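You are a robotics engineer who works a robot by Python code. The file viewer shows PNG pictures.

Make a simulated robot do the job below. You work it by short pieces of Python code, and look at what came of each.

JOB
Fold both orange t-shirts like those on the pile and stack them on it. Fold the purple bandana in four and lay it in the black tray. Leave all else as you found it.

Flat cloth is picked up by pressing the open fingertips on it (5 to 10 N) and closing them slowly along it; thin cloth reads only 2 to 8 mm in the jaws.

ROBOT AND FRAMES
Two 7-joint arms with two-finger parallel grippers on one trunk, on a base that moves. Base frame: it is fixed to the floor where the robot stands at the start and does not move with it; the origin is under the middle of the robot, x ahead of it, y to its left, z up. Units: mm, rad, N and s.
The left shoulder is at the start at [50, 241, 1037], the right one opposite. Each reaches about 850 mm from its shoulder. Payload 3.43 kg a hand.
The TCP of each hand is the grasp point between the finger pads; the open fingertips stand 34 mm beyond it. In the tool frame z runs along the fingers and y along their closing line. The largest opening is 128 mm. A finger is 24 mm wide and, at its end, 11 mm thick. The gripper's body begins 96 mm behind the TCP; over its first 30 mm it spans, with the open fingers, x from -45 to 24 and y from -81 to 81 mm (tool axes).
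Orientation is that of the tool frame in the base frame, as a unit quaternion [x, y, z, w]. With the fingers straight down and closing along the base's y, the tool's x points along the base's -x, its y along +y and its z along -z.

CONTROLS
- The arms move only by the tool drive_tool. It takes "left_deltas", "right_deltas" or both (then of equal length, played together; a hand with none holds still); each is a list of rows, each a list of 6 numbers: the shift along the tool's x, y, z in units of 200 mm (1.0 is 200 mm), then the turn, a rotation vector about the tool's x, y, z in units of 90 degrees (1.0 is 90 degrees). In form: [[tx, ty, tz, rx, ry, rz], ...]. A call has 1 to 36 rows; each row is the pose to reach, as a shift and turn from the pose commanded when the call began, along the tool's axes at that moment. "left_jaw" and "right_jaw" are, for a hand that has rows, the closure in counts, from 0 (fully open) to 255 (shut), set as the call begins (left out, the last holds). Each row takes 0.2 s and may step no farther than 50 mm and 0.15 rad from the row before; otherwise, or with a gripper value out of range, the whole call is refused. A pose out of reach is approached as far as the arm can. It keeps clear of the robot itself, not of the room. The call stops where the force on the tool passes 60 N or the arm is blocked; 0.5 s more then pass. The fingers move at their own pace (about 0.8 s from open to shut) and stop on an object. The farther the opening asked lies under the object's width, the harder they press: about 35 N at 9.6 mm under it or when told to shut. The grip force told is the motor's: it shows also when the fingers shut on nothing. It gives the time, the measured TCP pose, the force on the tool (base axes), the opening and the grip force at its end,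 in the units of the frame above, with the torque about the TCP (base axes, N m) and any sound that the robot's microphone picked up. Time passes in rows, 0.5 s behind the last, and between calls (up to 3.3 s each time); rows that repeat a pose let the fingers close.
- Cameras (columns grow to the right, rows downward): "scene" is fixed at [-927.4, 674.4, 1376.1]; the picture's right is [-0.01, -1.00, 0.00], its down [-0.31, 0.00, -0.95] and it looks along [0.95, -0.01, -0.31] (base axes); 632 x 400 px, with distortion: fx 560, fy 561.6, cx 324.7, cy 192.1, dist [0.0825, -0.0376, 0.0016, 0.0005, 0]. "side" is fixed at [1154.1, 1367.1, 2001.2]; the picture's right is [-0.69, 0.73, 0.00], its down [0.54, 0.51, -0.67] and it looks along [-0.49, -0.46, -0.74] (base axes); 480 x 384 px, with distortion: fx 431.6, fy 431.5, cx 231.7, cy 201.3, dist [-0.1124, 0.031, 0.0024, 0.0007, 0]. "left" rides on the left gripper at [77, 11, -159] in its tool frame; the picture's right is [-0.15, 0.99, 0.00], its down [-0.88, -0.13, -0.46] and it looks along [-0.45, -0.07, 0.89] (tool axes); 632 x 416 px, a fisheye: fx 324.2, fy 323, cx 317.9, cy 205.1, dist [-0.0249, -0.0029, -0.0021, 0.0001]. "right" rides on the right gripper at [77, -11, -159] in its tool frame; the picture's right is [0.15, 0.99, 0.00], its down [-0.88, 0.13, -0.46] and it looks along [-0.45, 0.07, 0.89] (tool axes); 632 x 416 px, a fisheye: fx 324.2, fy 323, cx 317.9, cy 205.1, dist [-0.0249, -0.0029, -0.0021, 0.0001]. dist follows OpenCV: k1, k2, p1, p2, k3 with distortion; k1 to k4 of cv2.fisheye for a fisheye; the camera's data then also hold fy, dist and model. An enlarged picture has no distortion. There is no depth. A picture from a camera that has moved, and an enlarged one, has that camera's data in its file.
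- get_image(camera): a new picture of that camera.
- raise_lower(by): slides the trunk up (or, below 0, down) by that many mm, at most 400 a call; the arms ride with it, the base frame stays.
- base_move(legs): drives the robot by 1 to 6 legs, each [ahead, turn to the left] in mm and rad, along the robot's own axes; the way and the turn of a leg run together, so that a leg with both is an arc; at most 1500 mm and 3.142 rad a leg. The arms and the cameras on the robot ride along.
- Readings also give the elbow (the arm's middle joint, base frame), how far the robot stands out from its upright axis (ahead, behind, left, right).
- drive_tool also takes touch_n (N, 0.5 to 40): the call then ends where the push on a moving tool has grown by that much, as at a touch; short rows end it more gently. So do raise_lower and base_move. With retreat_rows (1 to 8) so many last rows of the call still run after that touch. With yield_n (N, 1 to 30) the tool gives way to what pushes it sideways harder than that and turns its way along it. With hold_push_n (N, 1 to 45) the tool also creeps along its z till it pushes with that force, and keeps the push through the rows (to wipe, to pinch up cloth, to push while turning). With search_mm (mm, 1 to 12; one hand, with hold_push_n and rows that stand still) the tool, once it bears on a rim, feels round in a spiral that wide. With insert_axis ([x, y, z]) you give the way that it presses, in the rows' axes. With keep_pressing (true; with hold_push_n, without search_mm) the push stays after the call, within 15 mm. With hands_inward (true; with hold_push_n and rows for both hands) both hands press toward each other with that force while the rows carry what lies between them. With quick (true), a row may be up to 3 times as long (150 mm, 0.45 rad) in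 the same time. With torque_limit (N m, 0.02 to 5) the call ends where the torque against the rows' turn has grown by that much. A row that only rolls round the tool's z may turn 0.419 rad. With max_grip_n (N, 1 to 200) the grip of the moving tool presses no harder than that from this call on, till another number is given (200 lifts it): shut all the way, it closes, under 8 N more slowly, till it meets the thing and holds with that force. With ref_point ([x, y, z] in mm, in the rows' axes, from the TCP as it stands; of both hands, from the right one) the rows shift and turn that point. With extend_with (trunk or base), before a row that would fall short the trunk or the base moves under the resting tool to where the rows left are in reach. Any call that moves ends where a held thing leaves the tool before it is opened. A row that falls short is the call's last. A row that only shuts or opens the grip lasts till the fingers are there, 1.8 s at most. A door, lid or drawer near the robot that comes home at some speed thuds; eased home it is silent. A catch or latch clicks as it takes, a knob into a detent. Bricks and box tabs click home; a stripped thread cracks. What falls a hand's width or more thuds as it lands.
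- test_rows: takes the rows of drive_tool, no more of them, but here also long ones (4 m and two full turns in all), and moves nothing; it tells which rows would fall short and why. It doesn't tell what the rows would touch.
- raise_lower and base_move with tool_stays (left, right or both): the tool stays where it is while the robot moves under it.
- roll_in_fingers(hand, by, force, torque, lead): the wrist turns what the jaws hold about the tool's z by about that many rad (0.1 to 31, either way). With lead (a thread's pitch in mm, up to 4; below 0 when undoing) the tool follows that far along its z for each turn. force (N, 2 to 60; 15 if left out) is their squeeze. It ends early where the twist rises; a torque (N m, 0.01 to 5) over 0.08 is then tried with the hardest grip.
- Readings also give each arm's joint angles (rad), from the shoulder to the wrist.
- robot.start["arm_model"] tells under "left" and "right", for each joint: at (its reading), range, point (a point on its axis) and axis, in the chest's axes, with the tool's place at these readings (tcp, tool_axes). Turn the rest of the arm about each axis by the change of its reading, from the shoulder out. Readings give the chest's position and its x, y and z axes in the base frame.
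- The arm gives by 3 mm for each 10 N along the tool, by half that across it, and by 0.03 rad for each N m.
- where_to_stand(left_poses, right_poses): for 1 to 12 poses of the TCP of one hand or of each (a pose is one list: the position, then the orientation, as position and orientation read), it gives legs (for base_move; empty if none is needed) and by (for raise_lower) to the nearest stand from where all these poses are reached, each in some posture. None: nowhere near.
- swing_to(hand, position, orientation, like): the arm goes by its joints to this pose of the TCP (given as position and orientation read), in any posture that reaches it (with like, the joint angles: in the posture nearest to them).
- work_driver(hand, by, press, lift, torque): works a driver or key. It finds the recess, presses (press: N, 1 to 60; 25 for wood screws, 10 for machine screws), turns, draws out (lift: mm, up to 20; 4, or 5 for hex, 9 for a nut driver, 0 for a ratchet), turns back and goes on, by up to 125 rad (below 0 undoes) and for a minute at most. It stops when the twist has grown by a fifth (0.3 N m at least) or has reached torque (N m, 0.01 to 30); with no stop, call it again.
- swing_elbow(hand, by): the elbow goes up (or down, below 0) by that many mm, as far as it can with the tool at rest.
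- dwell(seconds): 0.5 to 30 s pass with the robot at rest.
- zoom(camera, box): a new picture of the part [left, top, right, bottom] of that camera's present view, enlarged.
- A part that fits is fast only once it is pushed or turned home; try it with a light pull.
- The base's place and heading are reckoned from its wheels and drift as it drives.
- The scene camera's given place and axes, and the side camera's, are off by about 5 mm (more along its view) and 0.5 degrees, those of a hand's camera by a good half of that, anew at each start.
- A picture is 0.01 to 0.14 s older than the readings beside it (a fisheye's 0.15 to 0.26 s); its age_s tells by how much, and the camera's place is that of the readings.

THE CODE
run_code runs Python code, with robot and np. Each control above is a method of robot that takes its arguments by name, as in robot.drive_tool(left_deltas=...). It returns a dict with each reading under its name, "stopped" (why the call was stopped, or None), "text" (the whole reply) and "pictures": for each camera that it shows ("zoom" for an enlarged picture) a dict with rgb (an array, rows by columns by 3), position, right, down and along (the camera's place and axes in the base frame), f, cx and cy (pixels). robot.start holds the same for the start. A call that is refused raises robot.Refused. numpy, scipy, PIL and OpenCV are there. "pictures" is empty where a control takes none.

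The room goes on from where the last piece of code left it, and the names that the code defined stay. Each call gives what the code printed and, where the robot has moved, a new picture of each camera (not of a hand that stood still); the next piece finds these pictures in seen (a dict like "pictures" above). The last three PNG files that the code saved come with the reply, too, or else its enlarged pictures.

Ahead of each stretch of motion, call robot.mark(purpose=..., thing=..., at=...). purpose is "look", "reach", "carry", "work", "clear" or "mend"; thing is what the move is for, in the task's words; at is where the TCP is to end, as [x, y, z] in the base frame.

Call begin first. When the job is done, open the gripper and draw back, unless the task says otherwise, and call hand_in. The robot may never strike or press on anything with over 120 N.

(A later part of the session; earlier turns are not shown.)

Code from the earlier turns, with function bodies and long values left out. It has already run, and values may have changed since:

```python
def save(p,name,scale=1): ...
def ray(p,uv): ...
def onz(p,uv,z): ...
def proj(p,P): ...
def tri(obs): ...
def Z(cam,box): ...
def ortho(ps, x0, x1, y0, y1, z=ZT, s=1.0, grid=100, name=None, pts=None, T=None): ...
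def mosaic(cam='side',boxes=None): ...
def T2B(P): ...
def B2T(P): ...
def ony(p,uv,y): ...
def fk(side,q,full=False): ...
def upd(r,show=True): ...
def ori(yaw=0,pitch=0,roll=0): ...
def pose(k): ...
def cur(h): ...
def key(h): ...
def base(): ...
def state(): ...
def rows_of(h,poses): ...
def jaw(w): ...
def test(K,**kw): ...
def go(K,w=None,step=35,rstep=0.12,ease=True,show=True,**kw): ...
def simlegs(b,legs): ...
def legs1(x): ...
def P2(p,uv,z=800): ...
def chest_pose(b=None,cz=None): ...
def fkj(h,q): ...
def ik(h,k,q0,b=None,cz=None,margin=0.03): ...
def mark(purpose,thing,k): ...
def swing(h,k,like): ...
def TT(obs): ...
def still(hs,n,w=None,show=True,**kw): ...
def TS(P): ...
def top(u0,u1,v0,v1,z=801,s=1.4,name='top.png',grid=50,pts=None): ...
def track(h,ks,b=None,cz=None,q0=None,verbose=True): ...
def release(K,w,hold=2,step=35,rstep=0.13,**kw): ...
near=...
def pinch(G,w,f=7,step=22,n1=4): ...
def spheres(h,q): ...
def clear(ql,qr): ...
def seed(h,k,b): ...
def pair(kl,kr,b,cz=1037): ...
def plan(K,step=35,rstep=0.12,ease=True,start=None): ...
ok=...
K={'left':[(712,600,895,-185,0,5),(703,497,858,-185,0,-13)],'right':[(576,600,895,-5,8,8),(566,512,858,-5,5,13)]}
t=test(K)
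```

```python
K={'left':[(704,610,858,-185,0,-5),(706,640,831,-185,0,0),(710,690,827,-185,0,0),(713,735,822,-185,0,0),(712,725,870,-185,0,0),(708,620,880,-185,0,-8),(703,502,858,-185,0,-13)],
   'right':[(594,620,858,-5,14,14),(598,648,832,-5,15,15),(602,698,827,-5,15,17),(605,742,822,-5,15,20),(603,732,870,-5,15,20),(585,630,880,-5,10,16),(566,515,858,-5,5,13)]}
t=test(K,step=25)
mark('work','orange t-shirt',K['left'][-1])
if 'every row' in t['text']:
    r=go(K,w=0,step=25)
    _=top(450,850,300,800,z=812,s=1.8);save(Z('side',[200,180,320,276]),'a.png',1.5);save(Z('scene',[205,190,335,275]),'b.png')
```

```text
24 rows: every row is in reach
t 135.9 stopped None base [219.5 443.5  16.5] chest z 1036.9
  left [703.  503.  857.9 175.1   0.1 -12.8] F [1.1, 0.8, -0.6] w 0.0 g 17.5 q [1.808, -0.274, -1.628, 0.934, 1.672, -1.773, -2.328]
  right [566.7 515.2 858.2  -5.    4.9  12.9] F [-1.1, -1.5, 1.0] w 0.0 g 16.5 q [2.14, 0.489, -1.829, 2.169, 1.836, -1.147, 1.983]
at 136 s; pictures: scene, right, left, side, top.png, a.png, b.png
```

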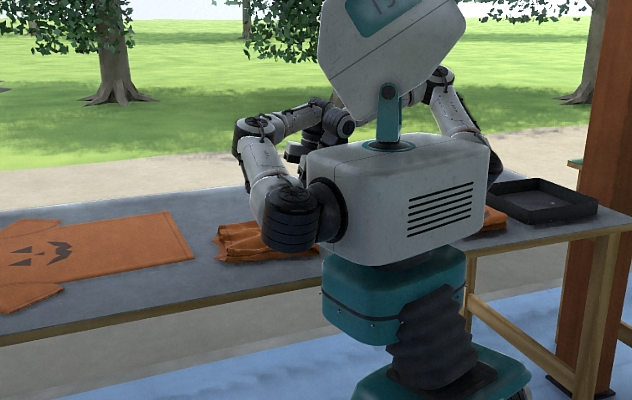

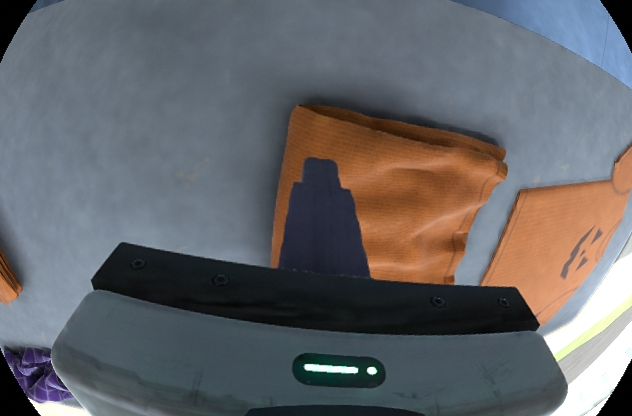

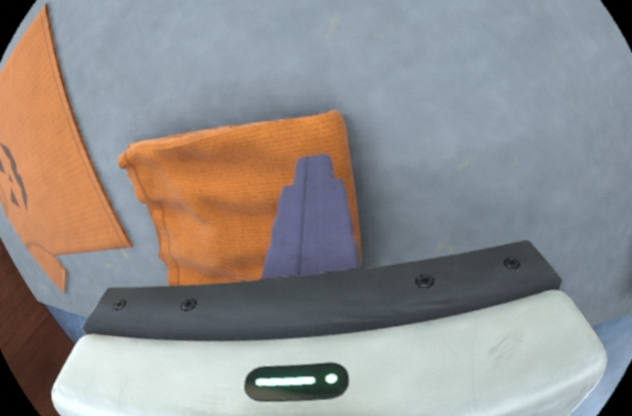

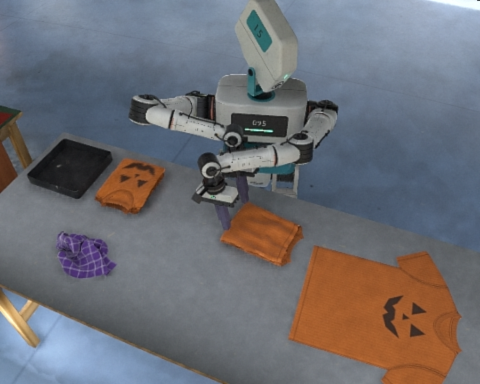

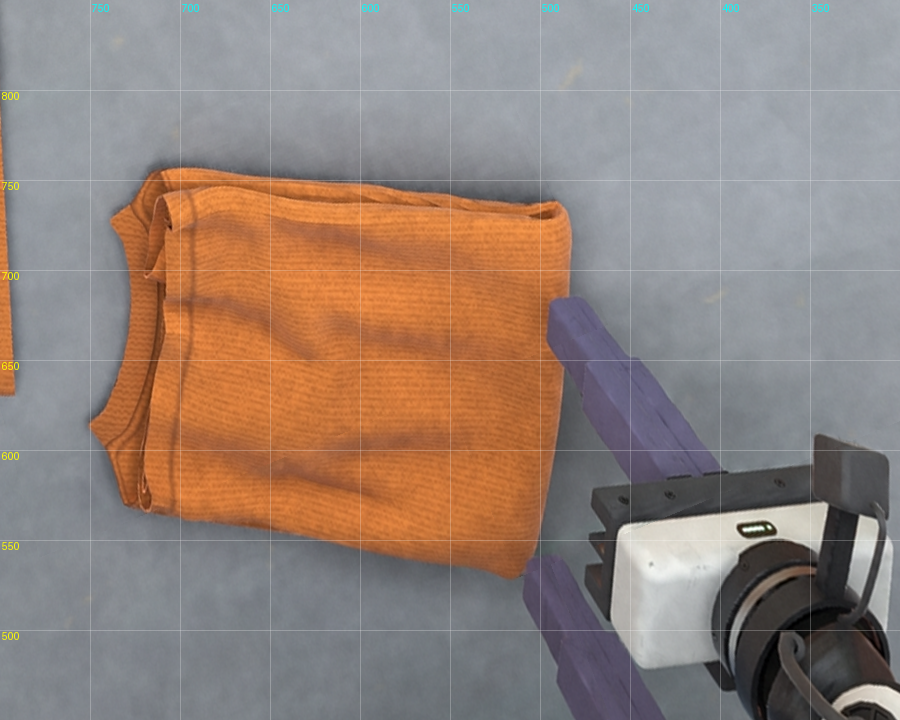

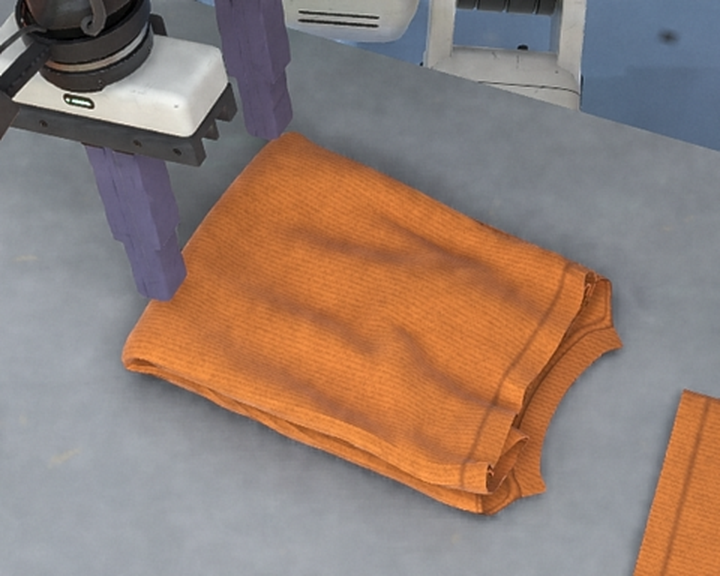

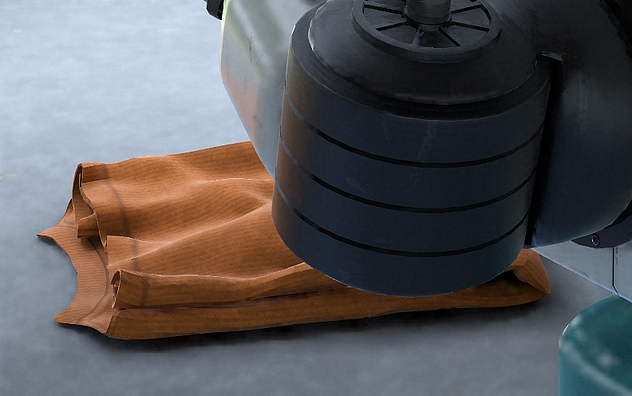

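```python
mark('reach','orange t-shirt',(702,505,809,-185,0,-10))
r=go({'left':[(702,504,845,-185,0,-10)],'right':[(567,516,845,-5,4,10)]},w=42,step=6,show=False)
r=pinch({'left':(702,505,809,-185,0,-10),'right':(567,517,809,-5,4,10)},42,step=15)
save(Z('left',[200,90,420,240]),'a.png');save(Z('right',[220,90,440,240]),'b.png');save(Z('side',[200,180,320,276]),'c.png',1.5)
```

```text
pressed [(np.float64(805.7), 8.2), (np.float64(806.7), 5.9)]
t 143.1 stopped None base [219.5 443.5  16.5] chest z 1036.6
  left [701.4 505.6 808.1 174.9   0.1 -10.1] F [-0.6, 1.2, 7.7] w 8.4 g 27.8 q [1.723, -0.216, -1.67, 1.019, 1.651, -1.67, -2.297]
  right [566.3 518.  809.6  -5.3   4.2  10.3] F [-2.7, -0.6, 8.9] w 7.8 g 27.8 q [2.065, 0.414, -1.915, 2.15, 1.74, -1.096, 2.035]
at 143 s; pictures: scene, right, left, side, a.png, b.png, c.png
```

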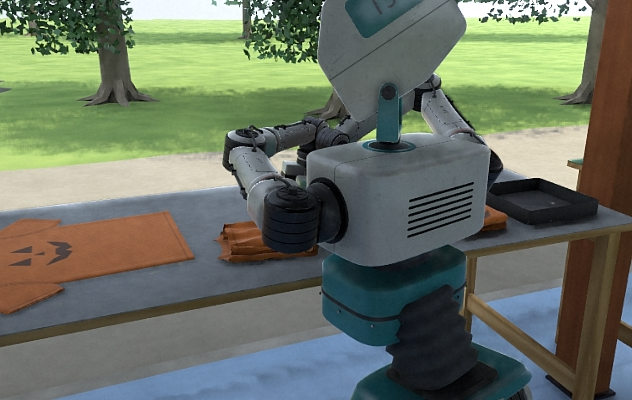

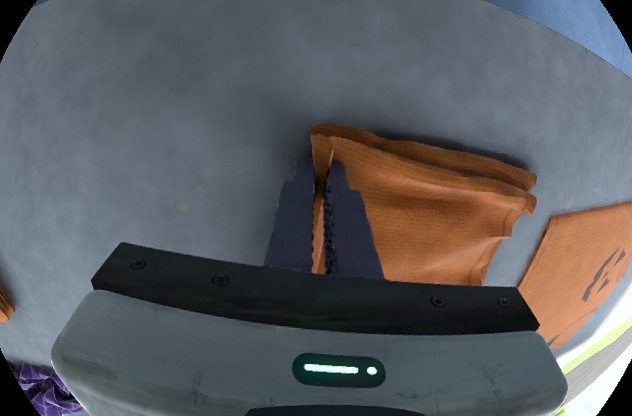

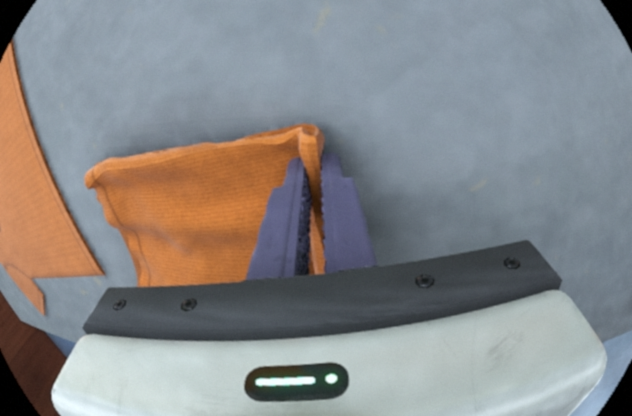

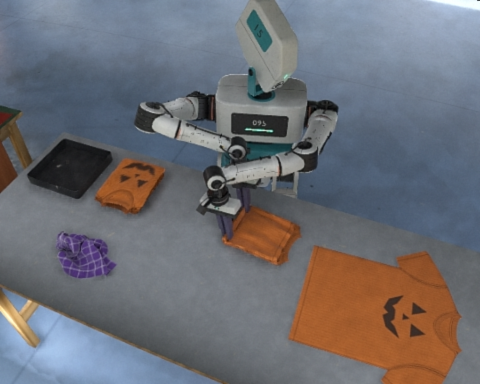

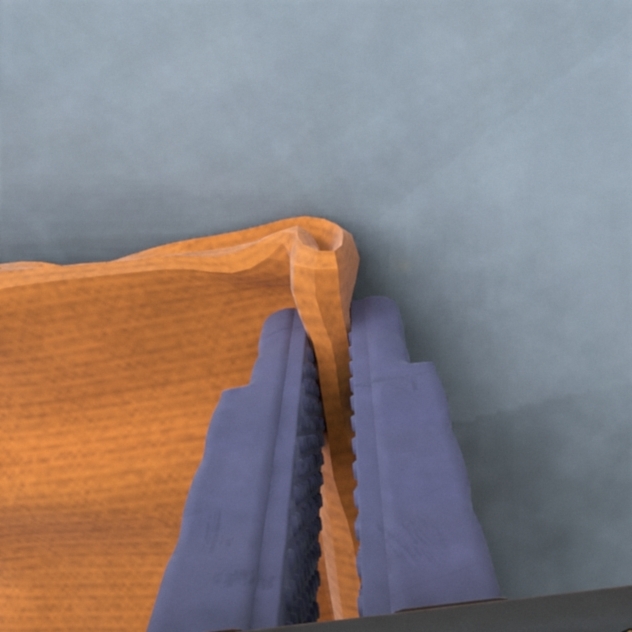

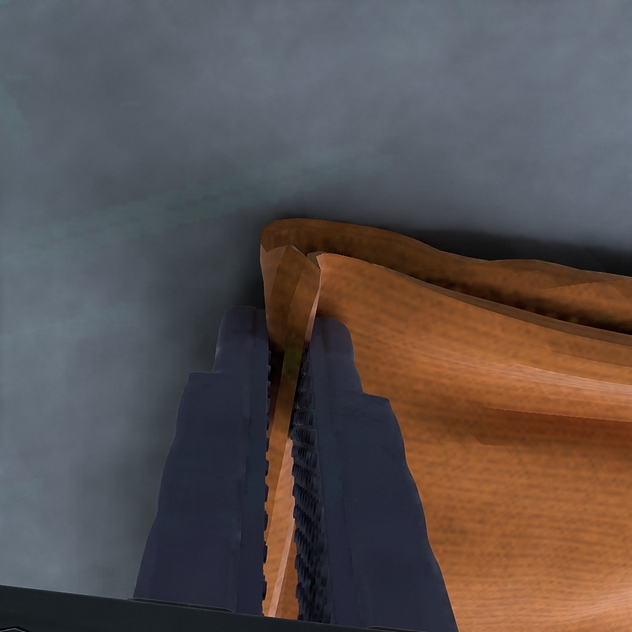

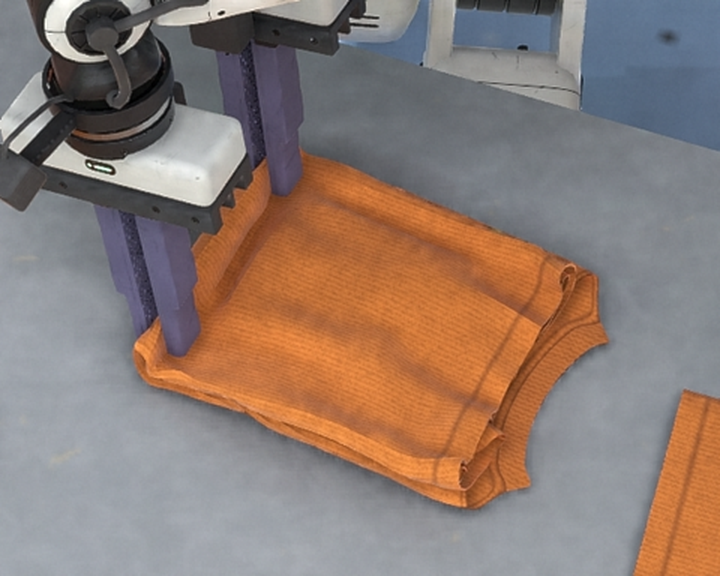

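```python
def pk(u,v,z,phi,tau=0,hs=67.7,pr=4,pl=0,dz=0):
    d=hs*np.array([np.cos(np.radians(phi)),np.sin(np.radians(phi))])
    return (u+d[0],v+d[1],z+dz,phi-180,pl,tau),(u-d[0],v-d[1],z-dz,phi,pr,-tau)
def PK(L,**kw):
    a=[pk(*k,**kw) for k in L];return {'left':[x[0] for x in a],'right':[x[1] for x in a]}
K=PK([(635,520,860,-5,-10),(638,555,960,-5,-5),(638,570,1040,-3,0),(630,570,1095,10,0)])
t=test(K,step=25)
mark('carry','orange t-shirt',(520,135,850,-90,0,60))
if 'every row' in t['text']:
    r=go(K,step=25)
    save(Z('side',[190,120,340,270]),'a.png',1.5);save(Z('scene',[205,110,365,275]),'b.png')
```

```text
14 rows: left hand would fall short: row 12 (row 12: the arm would meet the other arm; short by 14.0 mm and 0.052 rad; another posture of the arm reaches the last pose; with extend_with the robot looks for a place from which the rows are in reach)
right hand would fall short: row 12 (row 12: the arm would meet the other arm; short by 13.0 mm and 0.052 rad; the last pose is in reach with the trunk moved by -50.0 mm; with extend_with the robot looks for a place from which the rows are in reach)
at 143 s; pictures: scene, side
```

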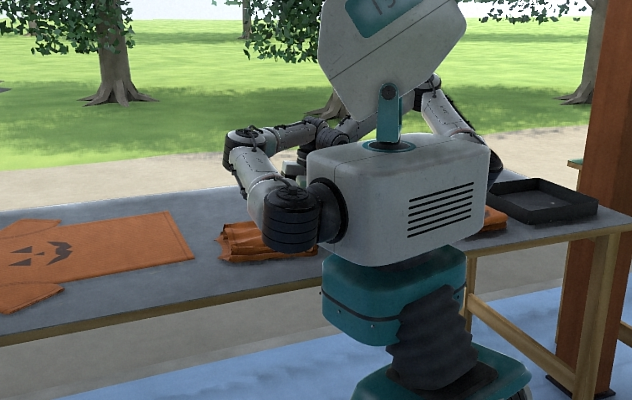

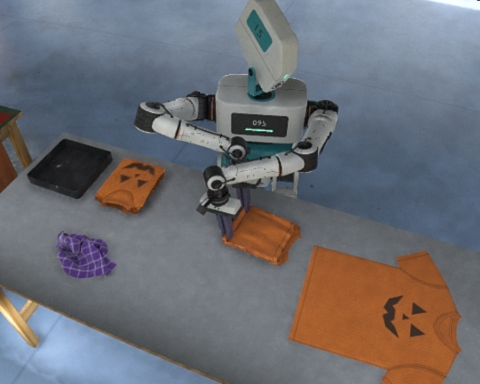

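```python
K=PK([(634,515,860,-5,-10),(634,525,960,-5,-5),(632,530,1040,-3,0),(620,530,1095,10,0)],pr=6)
t=test(K,step=25)
if 'every row' in t['text']:
    r=go(K,step=25)
    save(Z('side',[170,120,320,270]),'a.png',1.5);save(Z('scene',[205,110,365,275]),'b.png')
```

```text
14 rows: right hand would fall short: row 12, 13, 14 (row 12: the arm would meet the other arm; short by 6.0 mm and 0.017 rad; another posture of the arm reaches the last pose; with extend_with the robot looks for a place from which the rows are in reach)
at 143 s; pictures: scene, side
```

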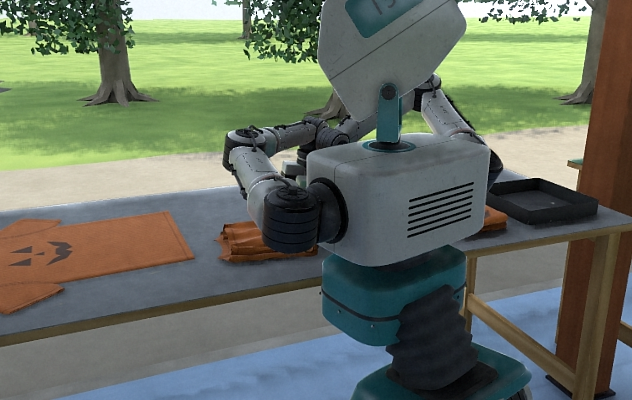

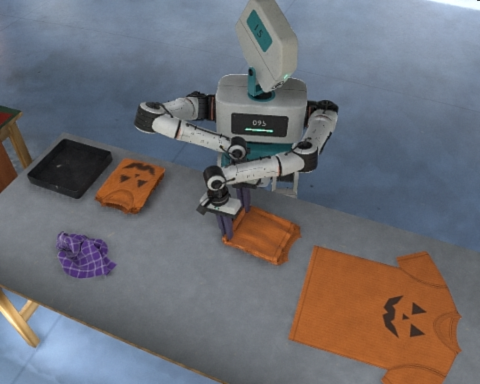

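```python
K=PK([(634,515,860,-5,-10),(634,528,975,-5,-3)],pr=5)
t=test(K,step=25)
if 'every row' in t['text']:
    r=go(K,step=25,show=False)
    r=upd(robot.raise_lower(by=120))
    save(Z('side',[170,120,320,270]),'a.png',1.5);save(Z('scene',[205,110,365,275]),'b.png')
```

```text
9 rows: every row is in reach
t 147.7 stopped None base [219.5 443.5  16.5] chest z 1157.0
  left [ 702.5  522.2 1090.3  174.8    0.2   -2.8] F [-1.2, 0.0, -1.2] w 7.5 g 28.9 q [1.958, -0.164, -1.464, 0.855, 1.803, -1.88, -2.456]
  right [ 567.6  534.9 1090.4   -4.6    4.8    2.7] F [-0.8, 0.1, -0.5] w 6.9 g 29.5 q [2.285, 0.284, -1.677, 1.77, 2.168, -1.52, 1.806]
at 148 s; pictures: scene, right, left, side, a.png, b.png
```

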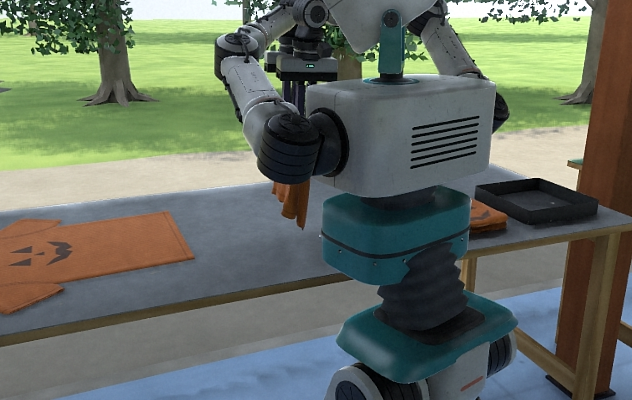

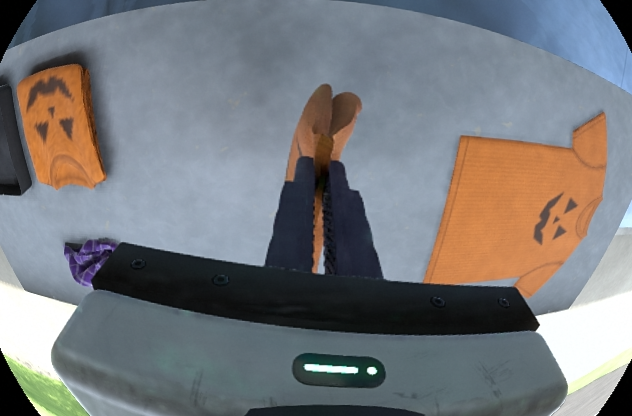

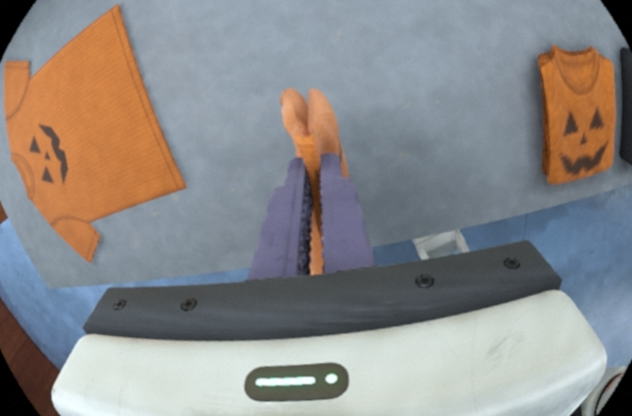

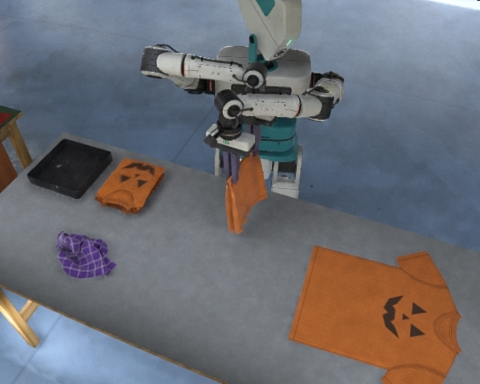

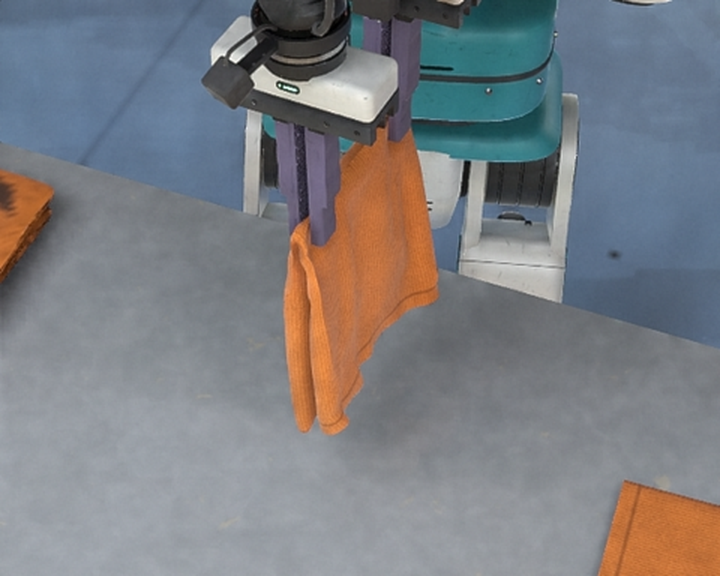

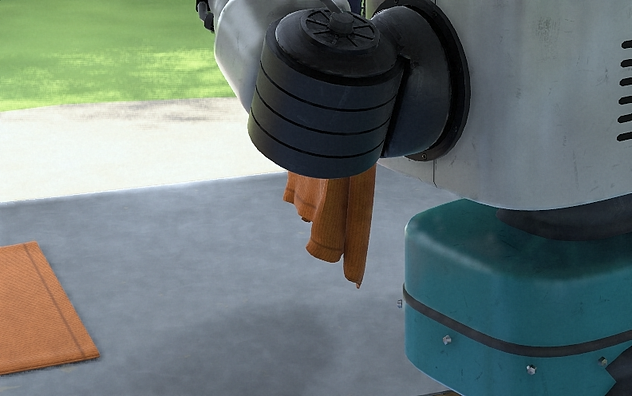

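```python
_=ortho([seen['left']],450,820,-120,220,z=835,s=2,grid=50,name='a.png',T=T2B)
_=ortho([seen['right']],450,820,-120,220,z=835,s=2,grid=50,name='b.png',T=T2B)
for b in [(95,407,-35),(95,407,-42),(95,407,-50),(130,380,-45),(130,330,-40),(100,300,-35)]:
    print(b,[pair(*pk(*k),b,1157)[:3] for k in [(770,68,1100,90,45),(770,68,1100,90,60),(640,68,990,90,55),(535,68,860,90,65)]])
```

```text
(95, 407, -35) [(0.0, 11.1, array([28., 84.])), (0.0, 0.0, array([29., 97.])), (0.0, 0.0, array([30., 94.])), (0.0, 0.0, array([27., 80.]))]
(95, 407, -42) [(0.0, 32.1, array([22., 74.])), (0.0, 0.1, array([29., 90.])), (0.0, 0.0, array([ 30., 111.])), (0.0, 0.0, array([27., 89.]))]
(95, 407, -50) [(0.0, 59.9, array([33., 75.])), (0.0, 25.0, array([20., 77.])), (0.0, 0.0, array([ 30., 125.])), (0.0, 0.0, array([ 27., 100.]))]
(130, 380, -45) [(0.0, 12.3, array([28., 73.])), (0.0, 0.0, array([29., 99.])), (0.0, 0.0, array([ 30., 118.])), (0.0, 0.0, array([27., 73.]))]
(130, 330, -40) [(0.0, 0.0, array([33., 84.])), (0.0, 0.0, array([ 29., 111.])), (0.0, 0.0, array([ 30., 123.])), (0.0, 0.0, array([27., 35.]))]
(100, 300, -35) [(0.0, 0.0, array([33., 83.])), (0.0, 0.0, array([ 29., 110.])), (0.0, 0.0, array([ 30., 131.])), (0.0, 0.0, array([27., 37.]))]
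at 148 s; pictures: a.png, b.png
```

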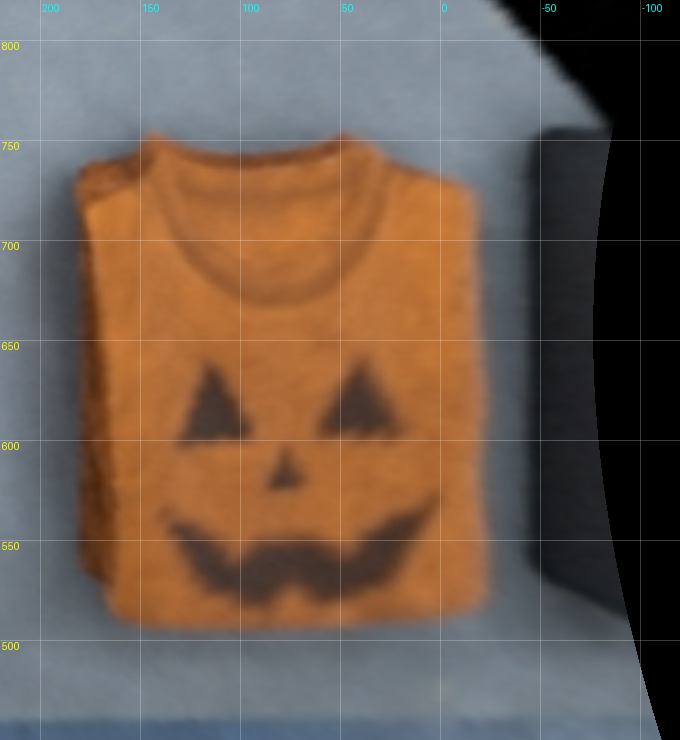

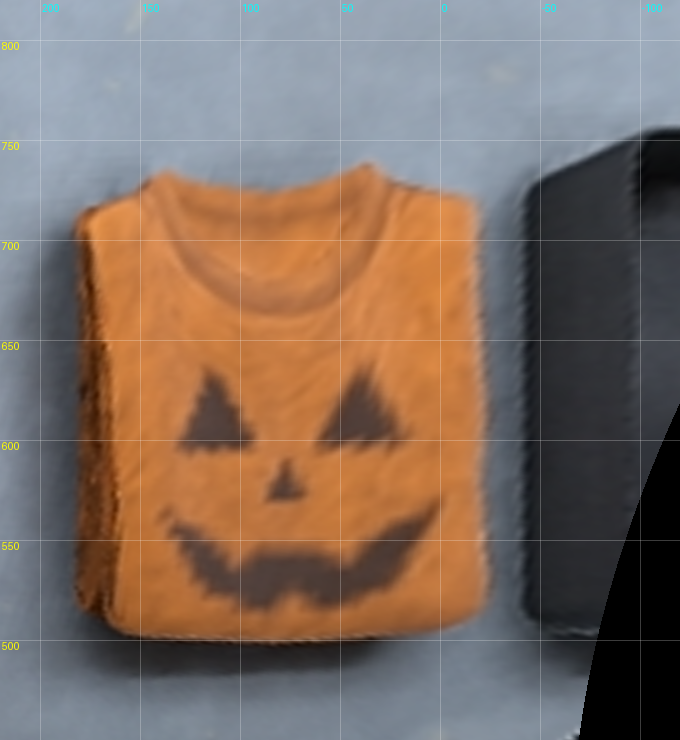

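```python
def rebase(k,bf,bt):
    # packet key given for stand bf -> same arm pose at stand bt
    a=np.radians(bt[2]-bf[2]);d=np.array(k[:2])-np.array(bf[:2])
    p=np.array(bt[:2])+np.array([[np.cos(a),-np.sin(a)],[np.sin(a),np.cos(a)]])@d
    return (p[0],p[1],k[2],k[3]+bt[2]-bf[2])+tuple(k[4:])
kf=rebase((720,90,1112,90,52),(95,407,-36),base());print(np.round(kf))
K=PK([(650,540,1100,25,8),(720,620,1108,85,30),kf],pr=4)
t=test(K,step=28,rstep=0.1)
if 'every row' in t['text']:
    r=go(K,step=28,rstep=0.1)
    if not r['stopped']: r=upd(robot.base_move(legs=[[-130,0],[0,-0.905]]))
    save(Z('side',[70,110,220,260]),'a.png',1.5)
    near('left',630,70,z=833,R=170,s=2,grid=50);near('right',630,70,z=833,R=170,s=2,grid=50)
```

```text
[ 851.  747. 1112.  143.   52.]
30 rows: every row is in reach
t 154.9 stopped None base [219.5 443.5  16.5] chest z 1156.5
  left [ 796.7  787.2 1113.4  -37.2    0.2   52.3] F [1.5, 1.4, -0.8] w 6.6 g 29.4 q [1.979, 0.262, -1.759, 1.415, 1.066, -1.703, 0.122]
  right [ 905.   705.1 1112.5  142.3    4.   -51.7] F [-0.8, -1.3, 0.0] w 6.9 g 29.3 q [1.78, 0.178, -1.522, 0.976, 1.557, -0.86, -1.309]
t 159.2 stopped None base [ 93.8 403.5 -36. ] chest z 1156.5
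  left [ 719.8  157.  1113.4  -90.     0.3   52.2] F [1.3, -0.6, 0.1] w 6.6 g 29.8 q [1.979, 0.269, -1.756, 1.421, 1.066, -1.698, 0.117]
  right [ 719.7   21.1 1111.8   90.     3.7  -51.8] F [-2.6, -1.2, 1.5] w 6.9 g 28.9 q [1.778, 0.182, -1.524, 0.984, 1.55, -0.859, -1.306]
at 162 s; pictures: scene, right, left, side, a.png, left_o.png, right_o.png
```

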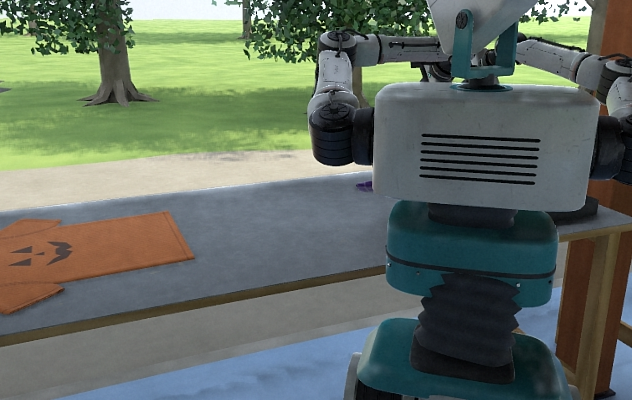

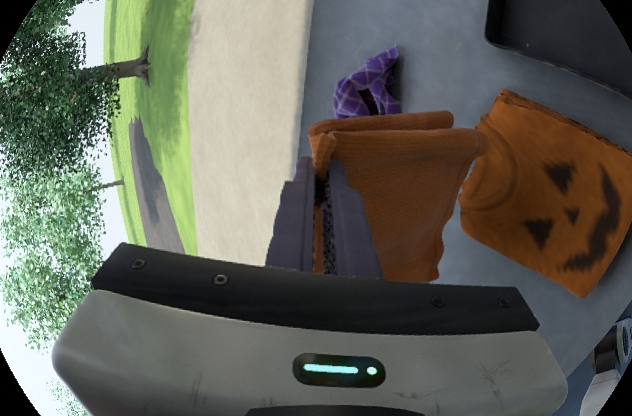

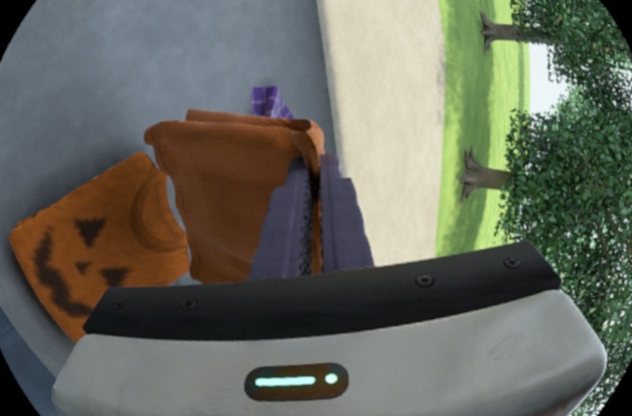

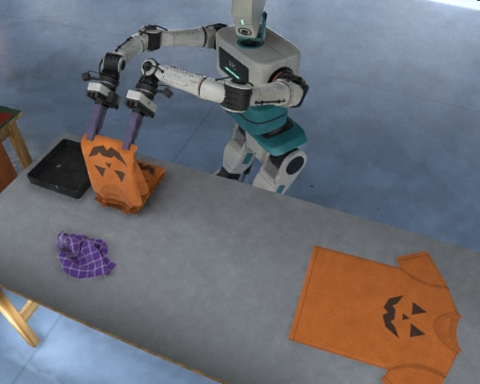

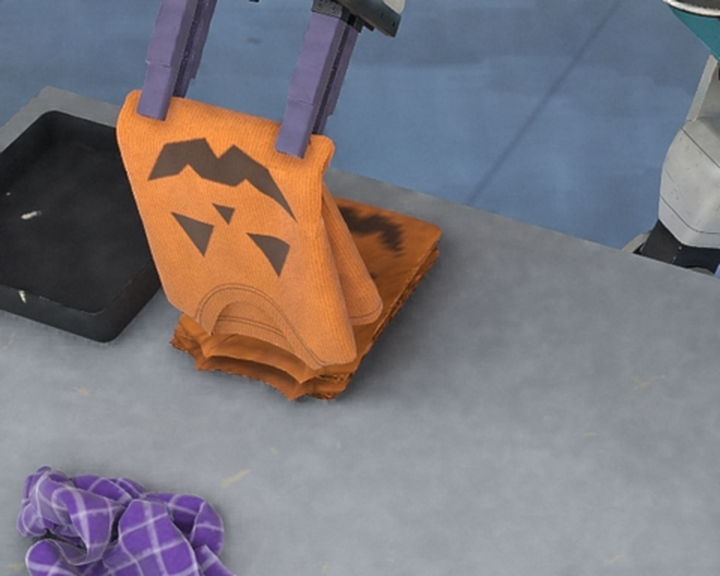

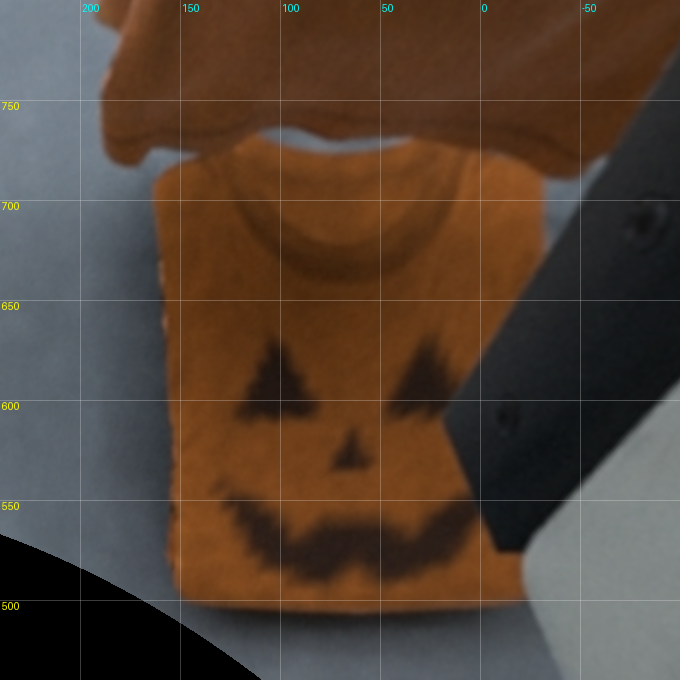

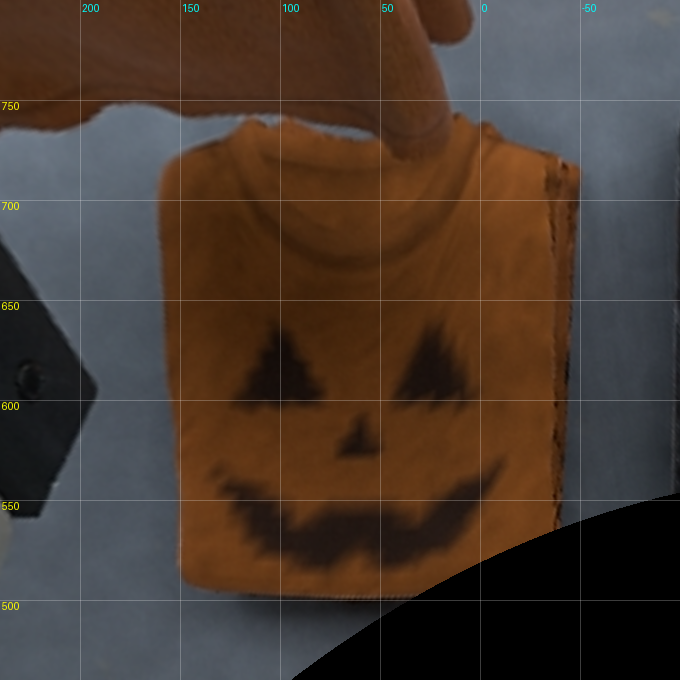

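```python
K=PK([(772,68,1085,91,57),(748,66,1038,91,57),(692,64,1002,91,58),(632,62,947,91,60)],pr=4)
t=test(PK([(772,68,1085,91,57),(748,66,1038,91,57),(692,64,1002,91,58),(632,62,947,91,60),(577,60,893,91,64),(535,59,858,91,68),(470,59,875,91,68)]),step=20)
if 'every row' in t['text']:
    r=go(K,step=18,rstep=0.08)
    save(Z('side',[80,120,190,230]),'a.png',1.5)
```

```text
26 rows: left hand would fall short: row 23, 24, 25, 26 (row 23: the arm would meet the robot's body; short by 5.0 mm and 0.0 rad; no clear posture reaches the last pose from here; it does with the tool turned by [-0.105, 0.244, 0.0] rad about the base axes; with extend_with the robot looks for a place from which the rows are in reach)
at 162 s; pictures: scene, side
```

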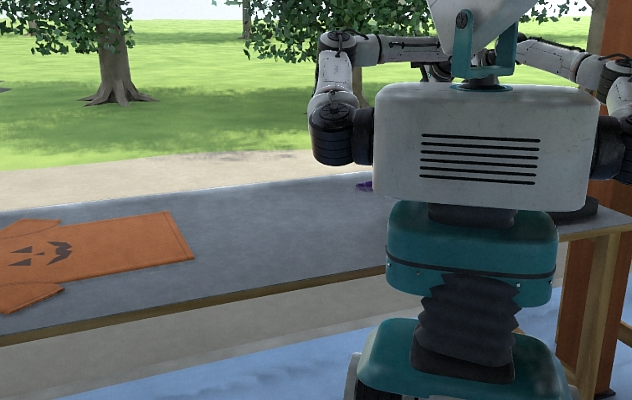

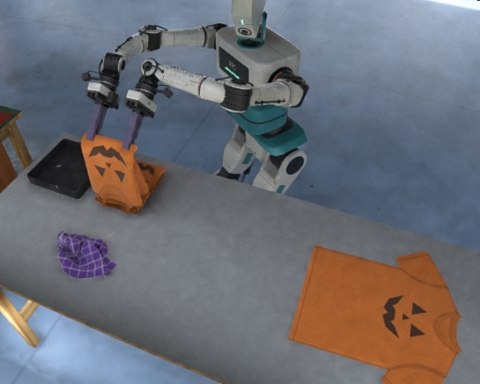

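```python
t=test(PK([(772,68,1085,91,57),(748,66,1038,91,57),(692,64,1002,91,58),(632,62,947,91,60),(577,60,893,91,62),(535,59,858,91,63),(500,59,868,91,55),(478,59,885,91,42)]),step=20)
if 'every row' in t['text']:
    r=go(K,step=18,rstep=0.08)
    save(Z('side',[80,120,190,230]),'a.png',1.5)
```

```text
26 rows: every row is in reach
t 165.8 stopped None base [ 93.8 403.5 -36. ] chest z 1156.1
  left [630.1 129.7 946.9 -89.1   0.   60. ] F [2.1, -0.5, 0.2] w 6.6 g 29.5 q [1.689, 0.024, -1.944, 1.534, 0.84, -1.808, 0.597]
  right [632.6  -5.9 947.4  91.    4.2 -60.1] F [-2.8, -0.4, 3.2] w 6.9 g 28.9 q [1.426, 0.602, -1.599, 1.571, 0.901, -0.492, -0.845]
at 167 s; pictures: scene, right, left, side, a.png
```

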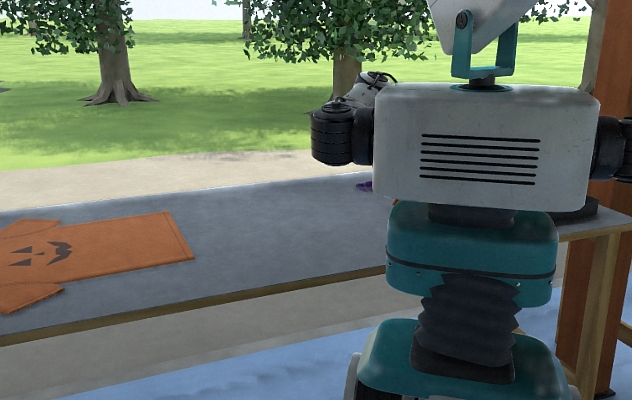

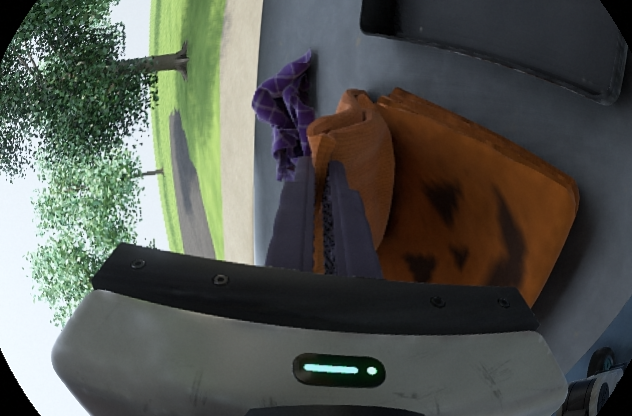

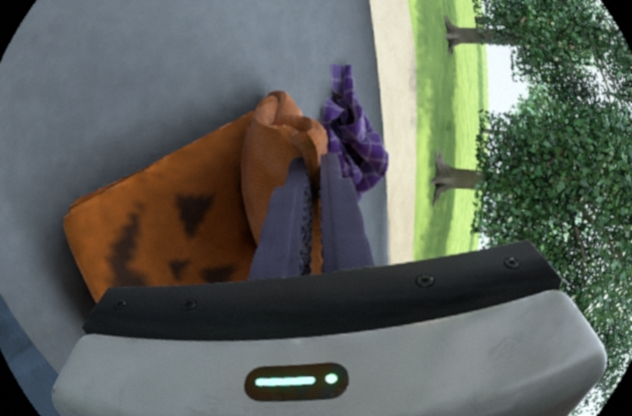

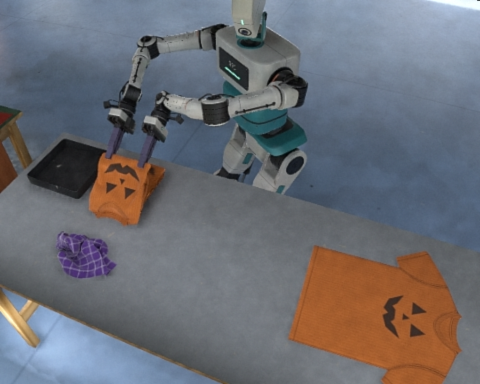

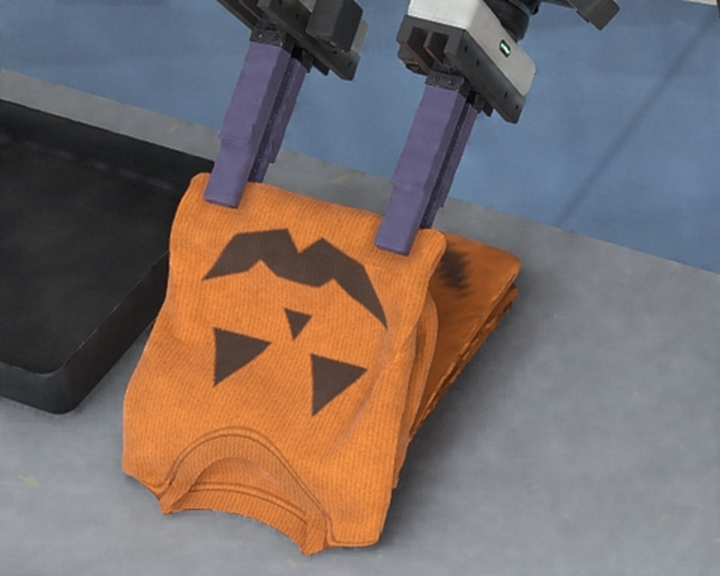

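```python
K=PK([(578,60,900,91,61),(527,59,858,91,61)],pr=4)
t=test(K,step=18)
if 'every row' in t['text']:
    r=go(K,step=18,rstep=0.08)
    save(Z('side',[80,120,190,230]),'a.png',1.5)
    _=top(440,820,-120,240,z=850,s=2)
    save(Z('right',[260,60,480,250]),'b.png')
```

```text
10 rows: every row is in reach
t 170.4 stopped None base [ 93.8 403.5 -36. ] chest z 1155.8
  left [526.5 126.9 857.9 -89.    0.3  60.9] F [3.2, -0.3, 0.5] w 6.6 g 30.0 q [1.471, -0.209, -2.025, 1.478, 0.794, -1.939, 0.829]
  right [528.6  -9.  858.2  91.2   3.6 -60.8] F [-1.3, 0.1, 2.5] w 6.9 g 28.9 q [1.08, 0.871, -1.494, 1.85, 0.466, -0.431, -0.67]
at 170 s; pictures: scene, right, left, side, a.png, top.png, b.png
```

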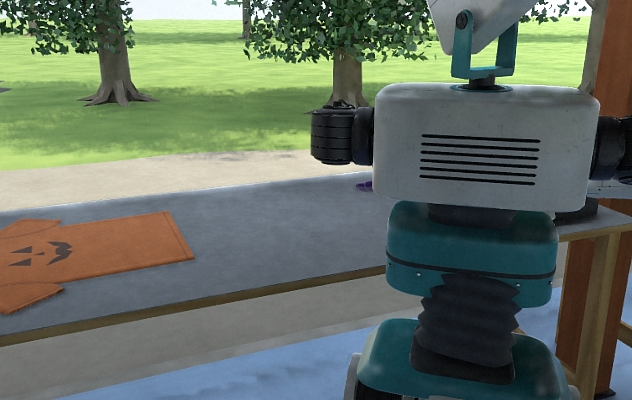

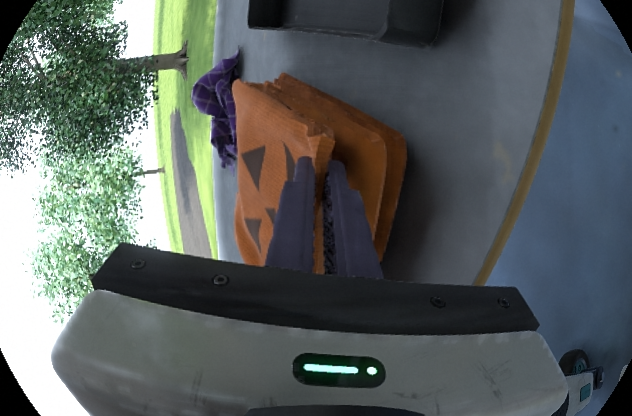

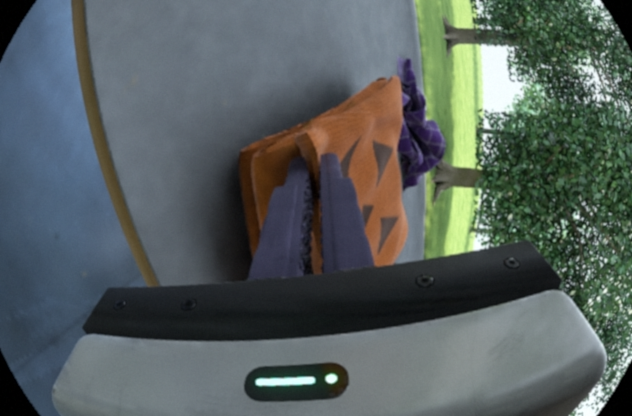

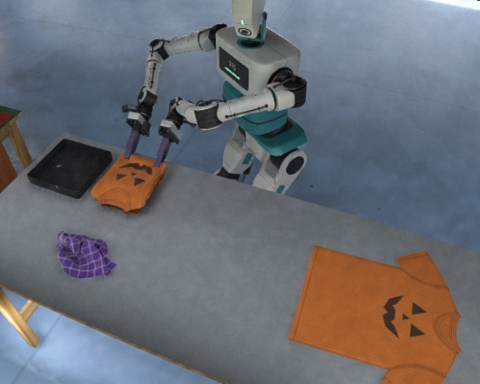

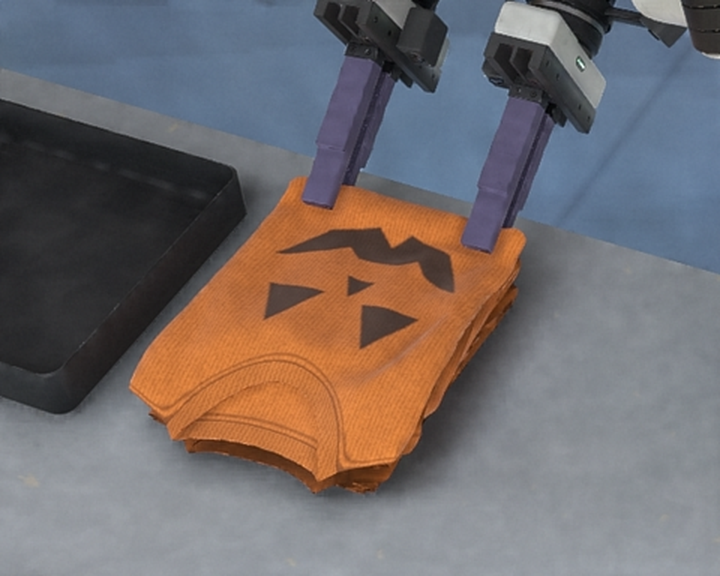

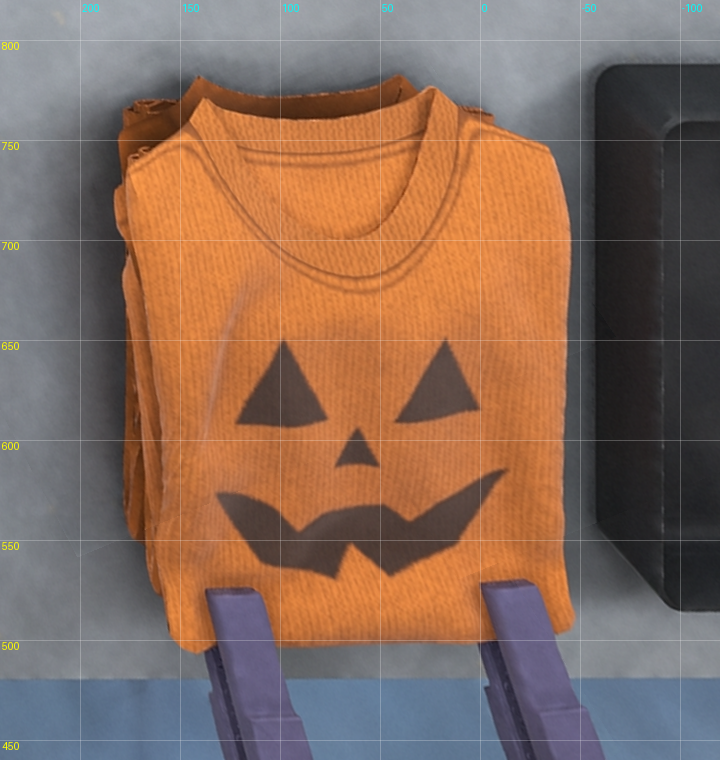

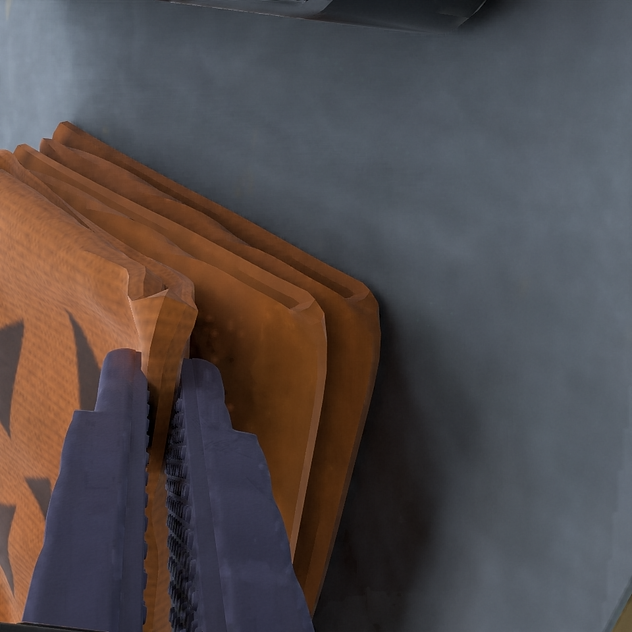

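```python
K=PK([(515,60,853,91,57)],pr=4)
t=test(PK([(515,60,853,91,57),(490,60,860,91,50),(468,60,875,91,38),(455,80,930,85,15)]),step=15)
if 'every row' in t['text']:
    r=go(K,step=8,rstep=0.05,show=False)
    K=PK([(490,60,860,91,50),(468,60,875,91,38),(455,80,930,85,15)])
    mark('clear','orange t-shirt',K['left'][-1])
    r=release(K,24,hold=3,step=20)
    save(Z('side',[80,130,190,230]),'a.png',1.5)
    _=top(440,820,-120,240,z=850,s=2)
    save(Z('right',[100,60,420,270]),'b.png')
```

```text
11 rows: every row is in reach
t 174.3 stopped None base [ 93.8 403.5 -36. ] chest z 1156.2
  left [460.9 147.1 930.2 -95.    0.   14.7] F [-0.4, 0.0, -0.4] w 23.7 g 0.0 q [1.693, 0.162, -1.592, 1.689, 1.463, -1.677, 0.487]
  right [448.5  12.4 928.7  85.4   4.  -15. ] F [-0.4, 1.0, 0.4] w 24.0 g 0.1 q [1.747, 0.651, -1.7, 1.726, 1.634, -1.267, -1.035]
at 174 s; pictures: scene, right, left, side, a.png, top.png, b.png
```

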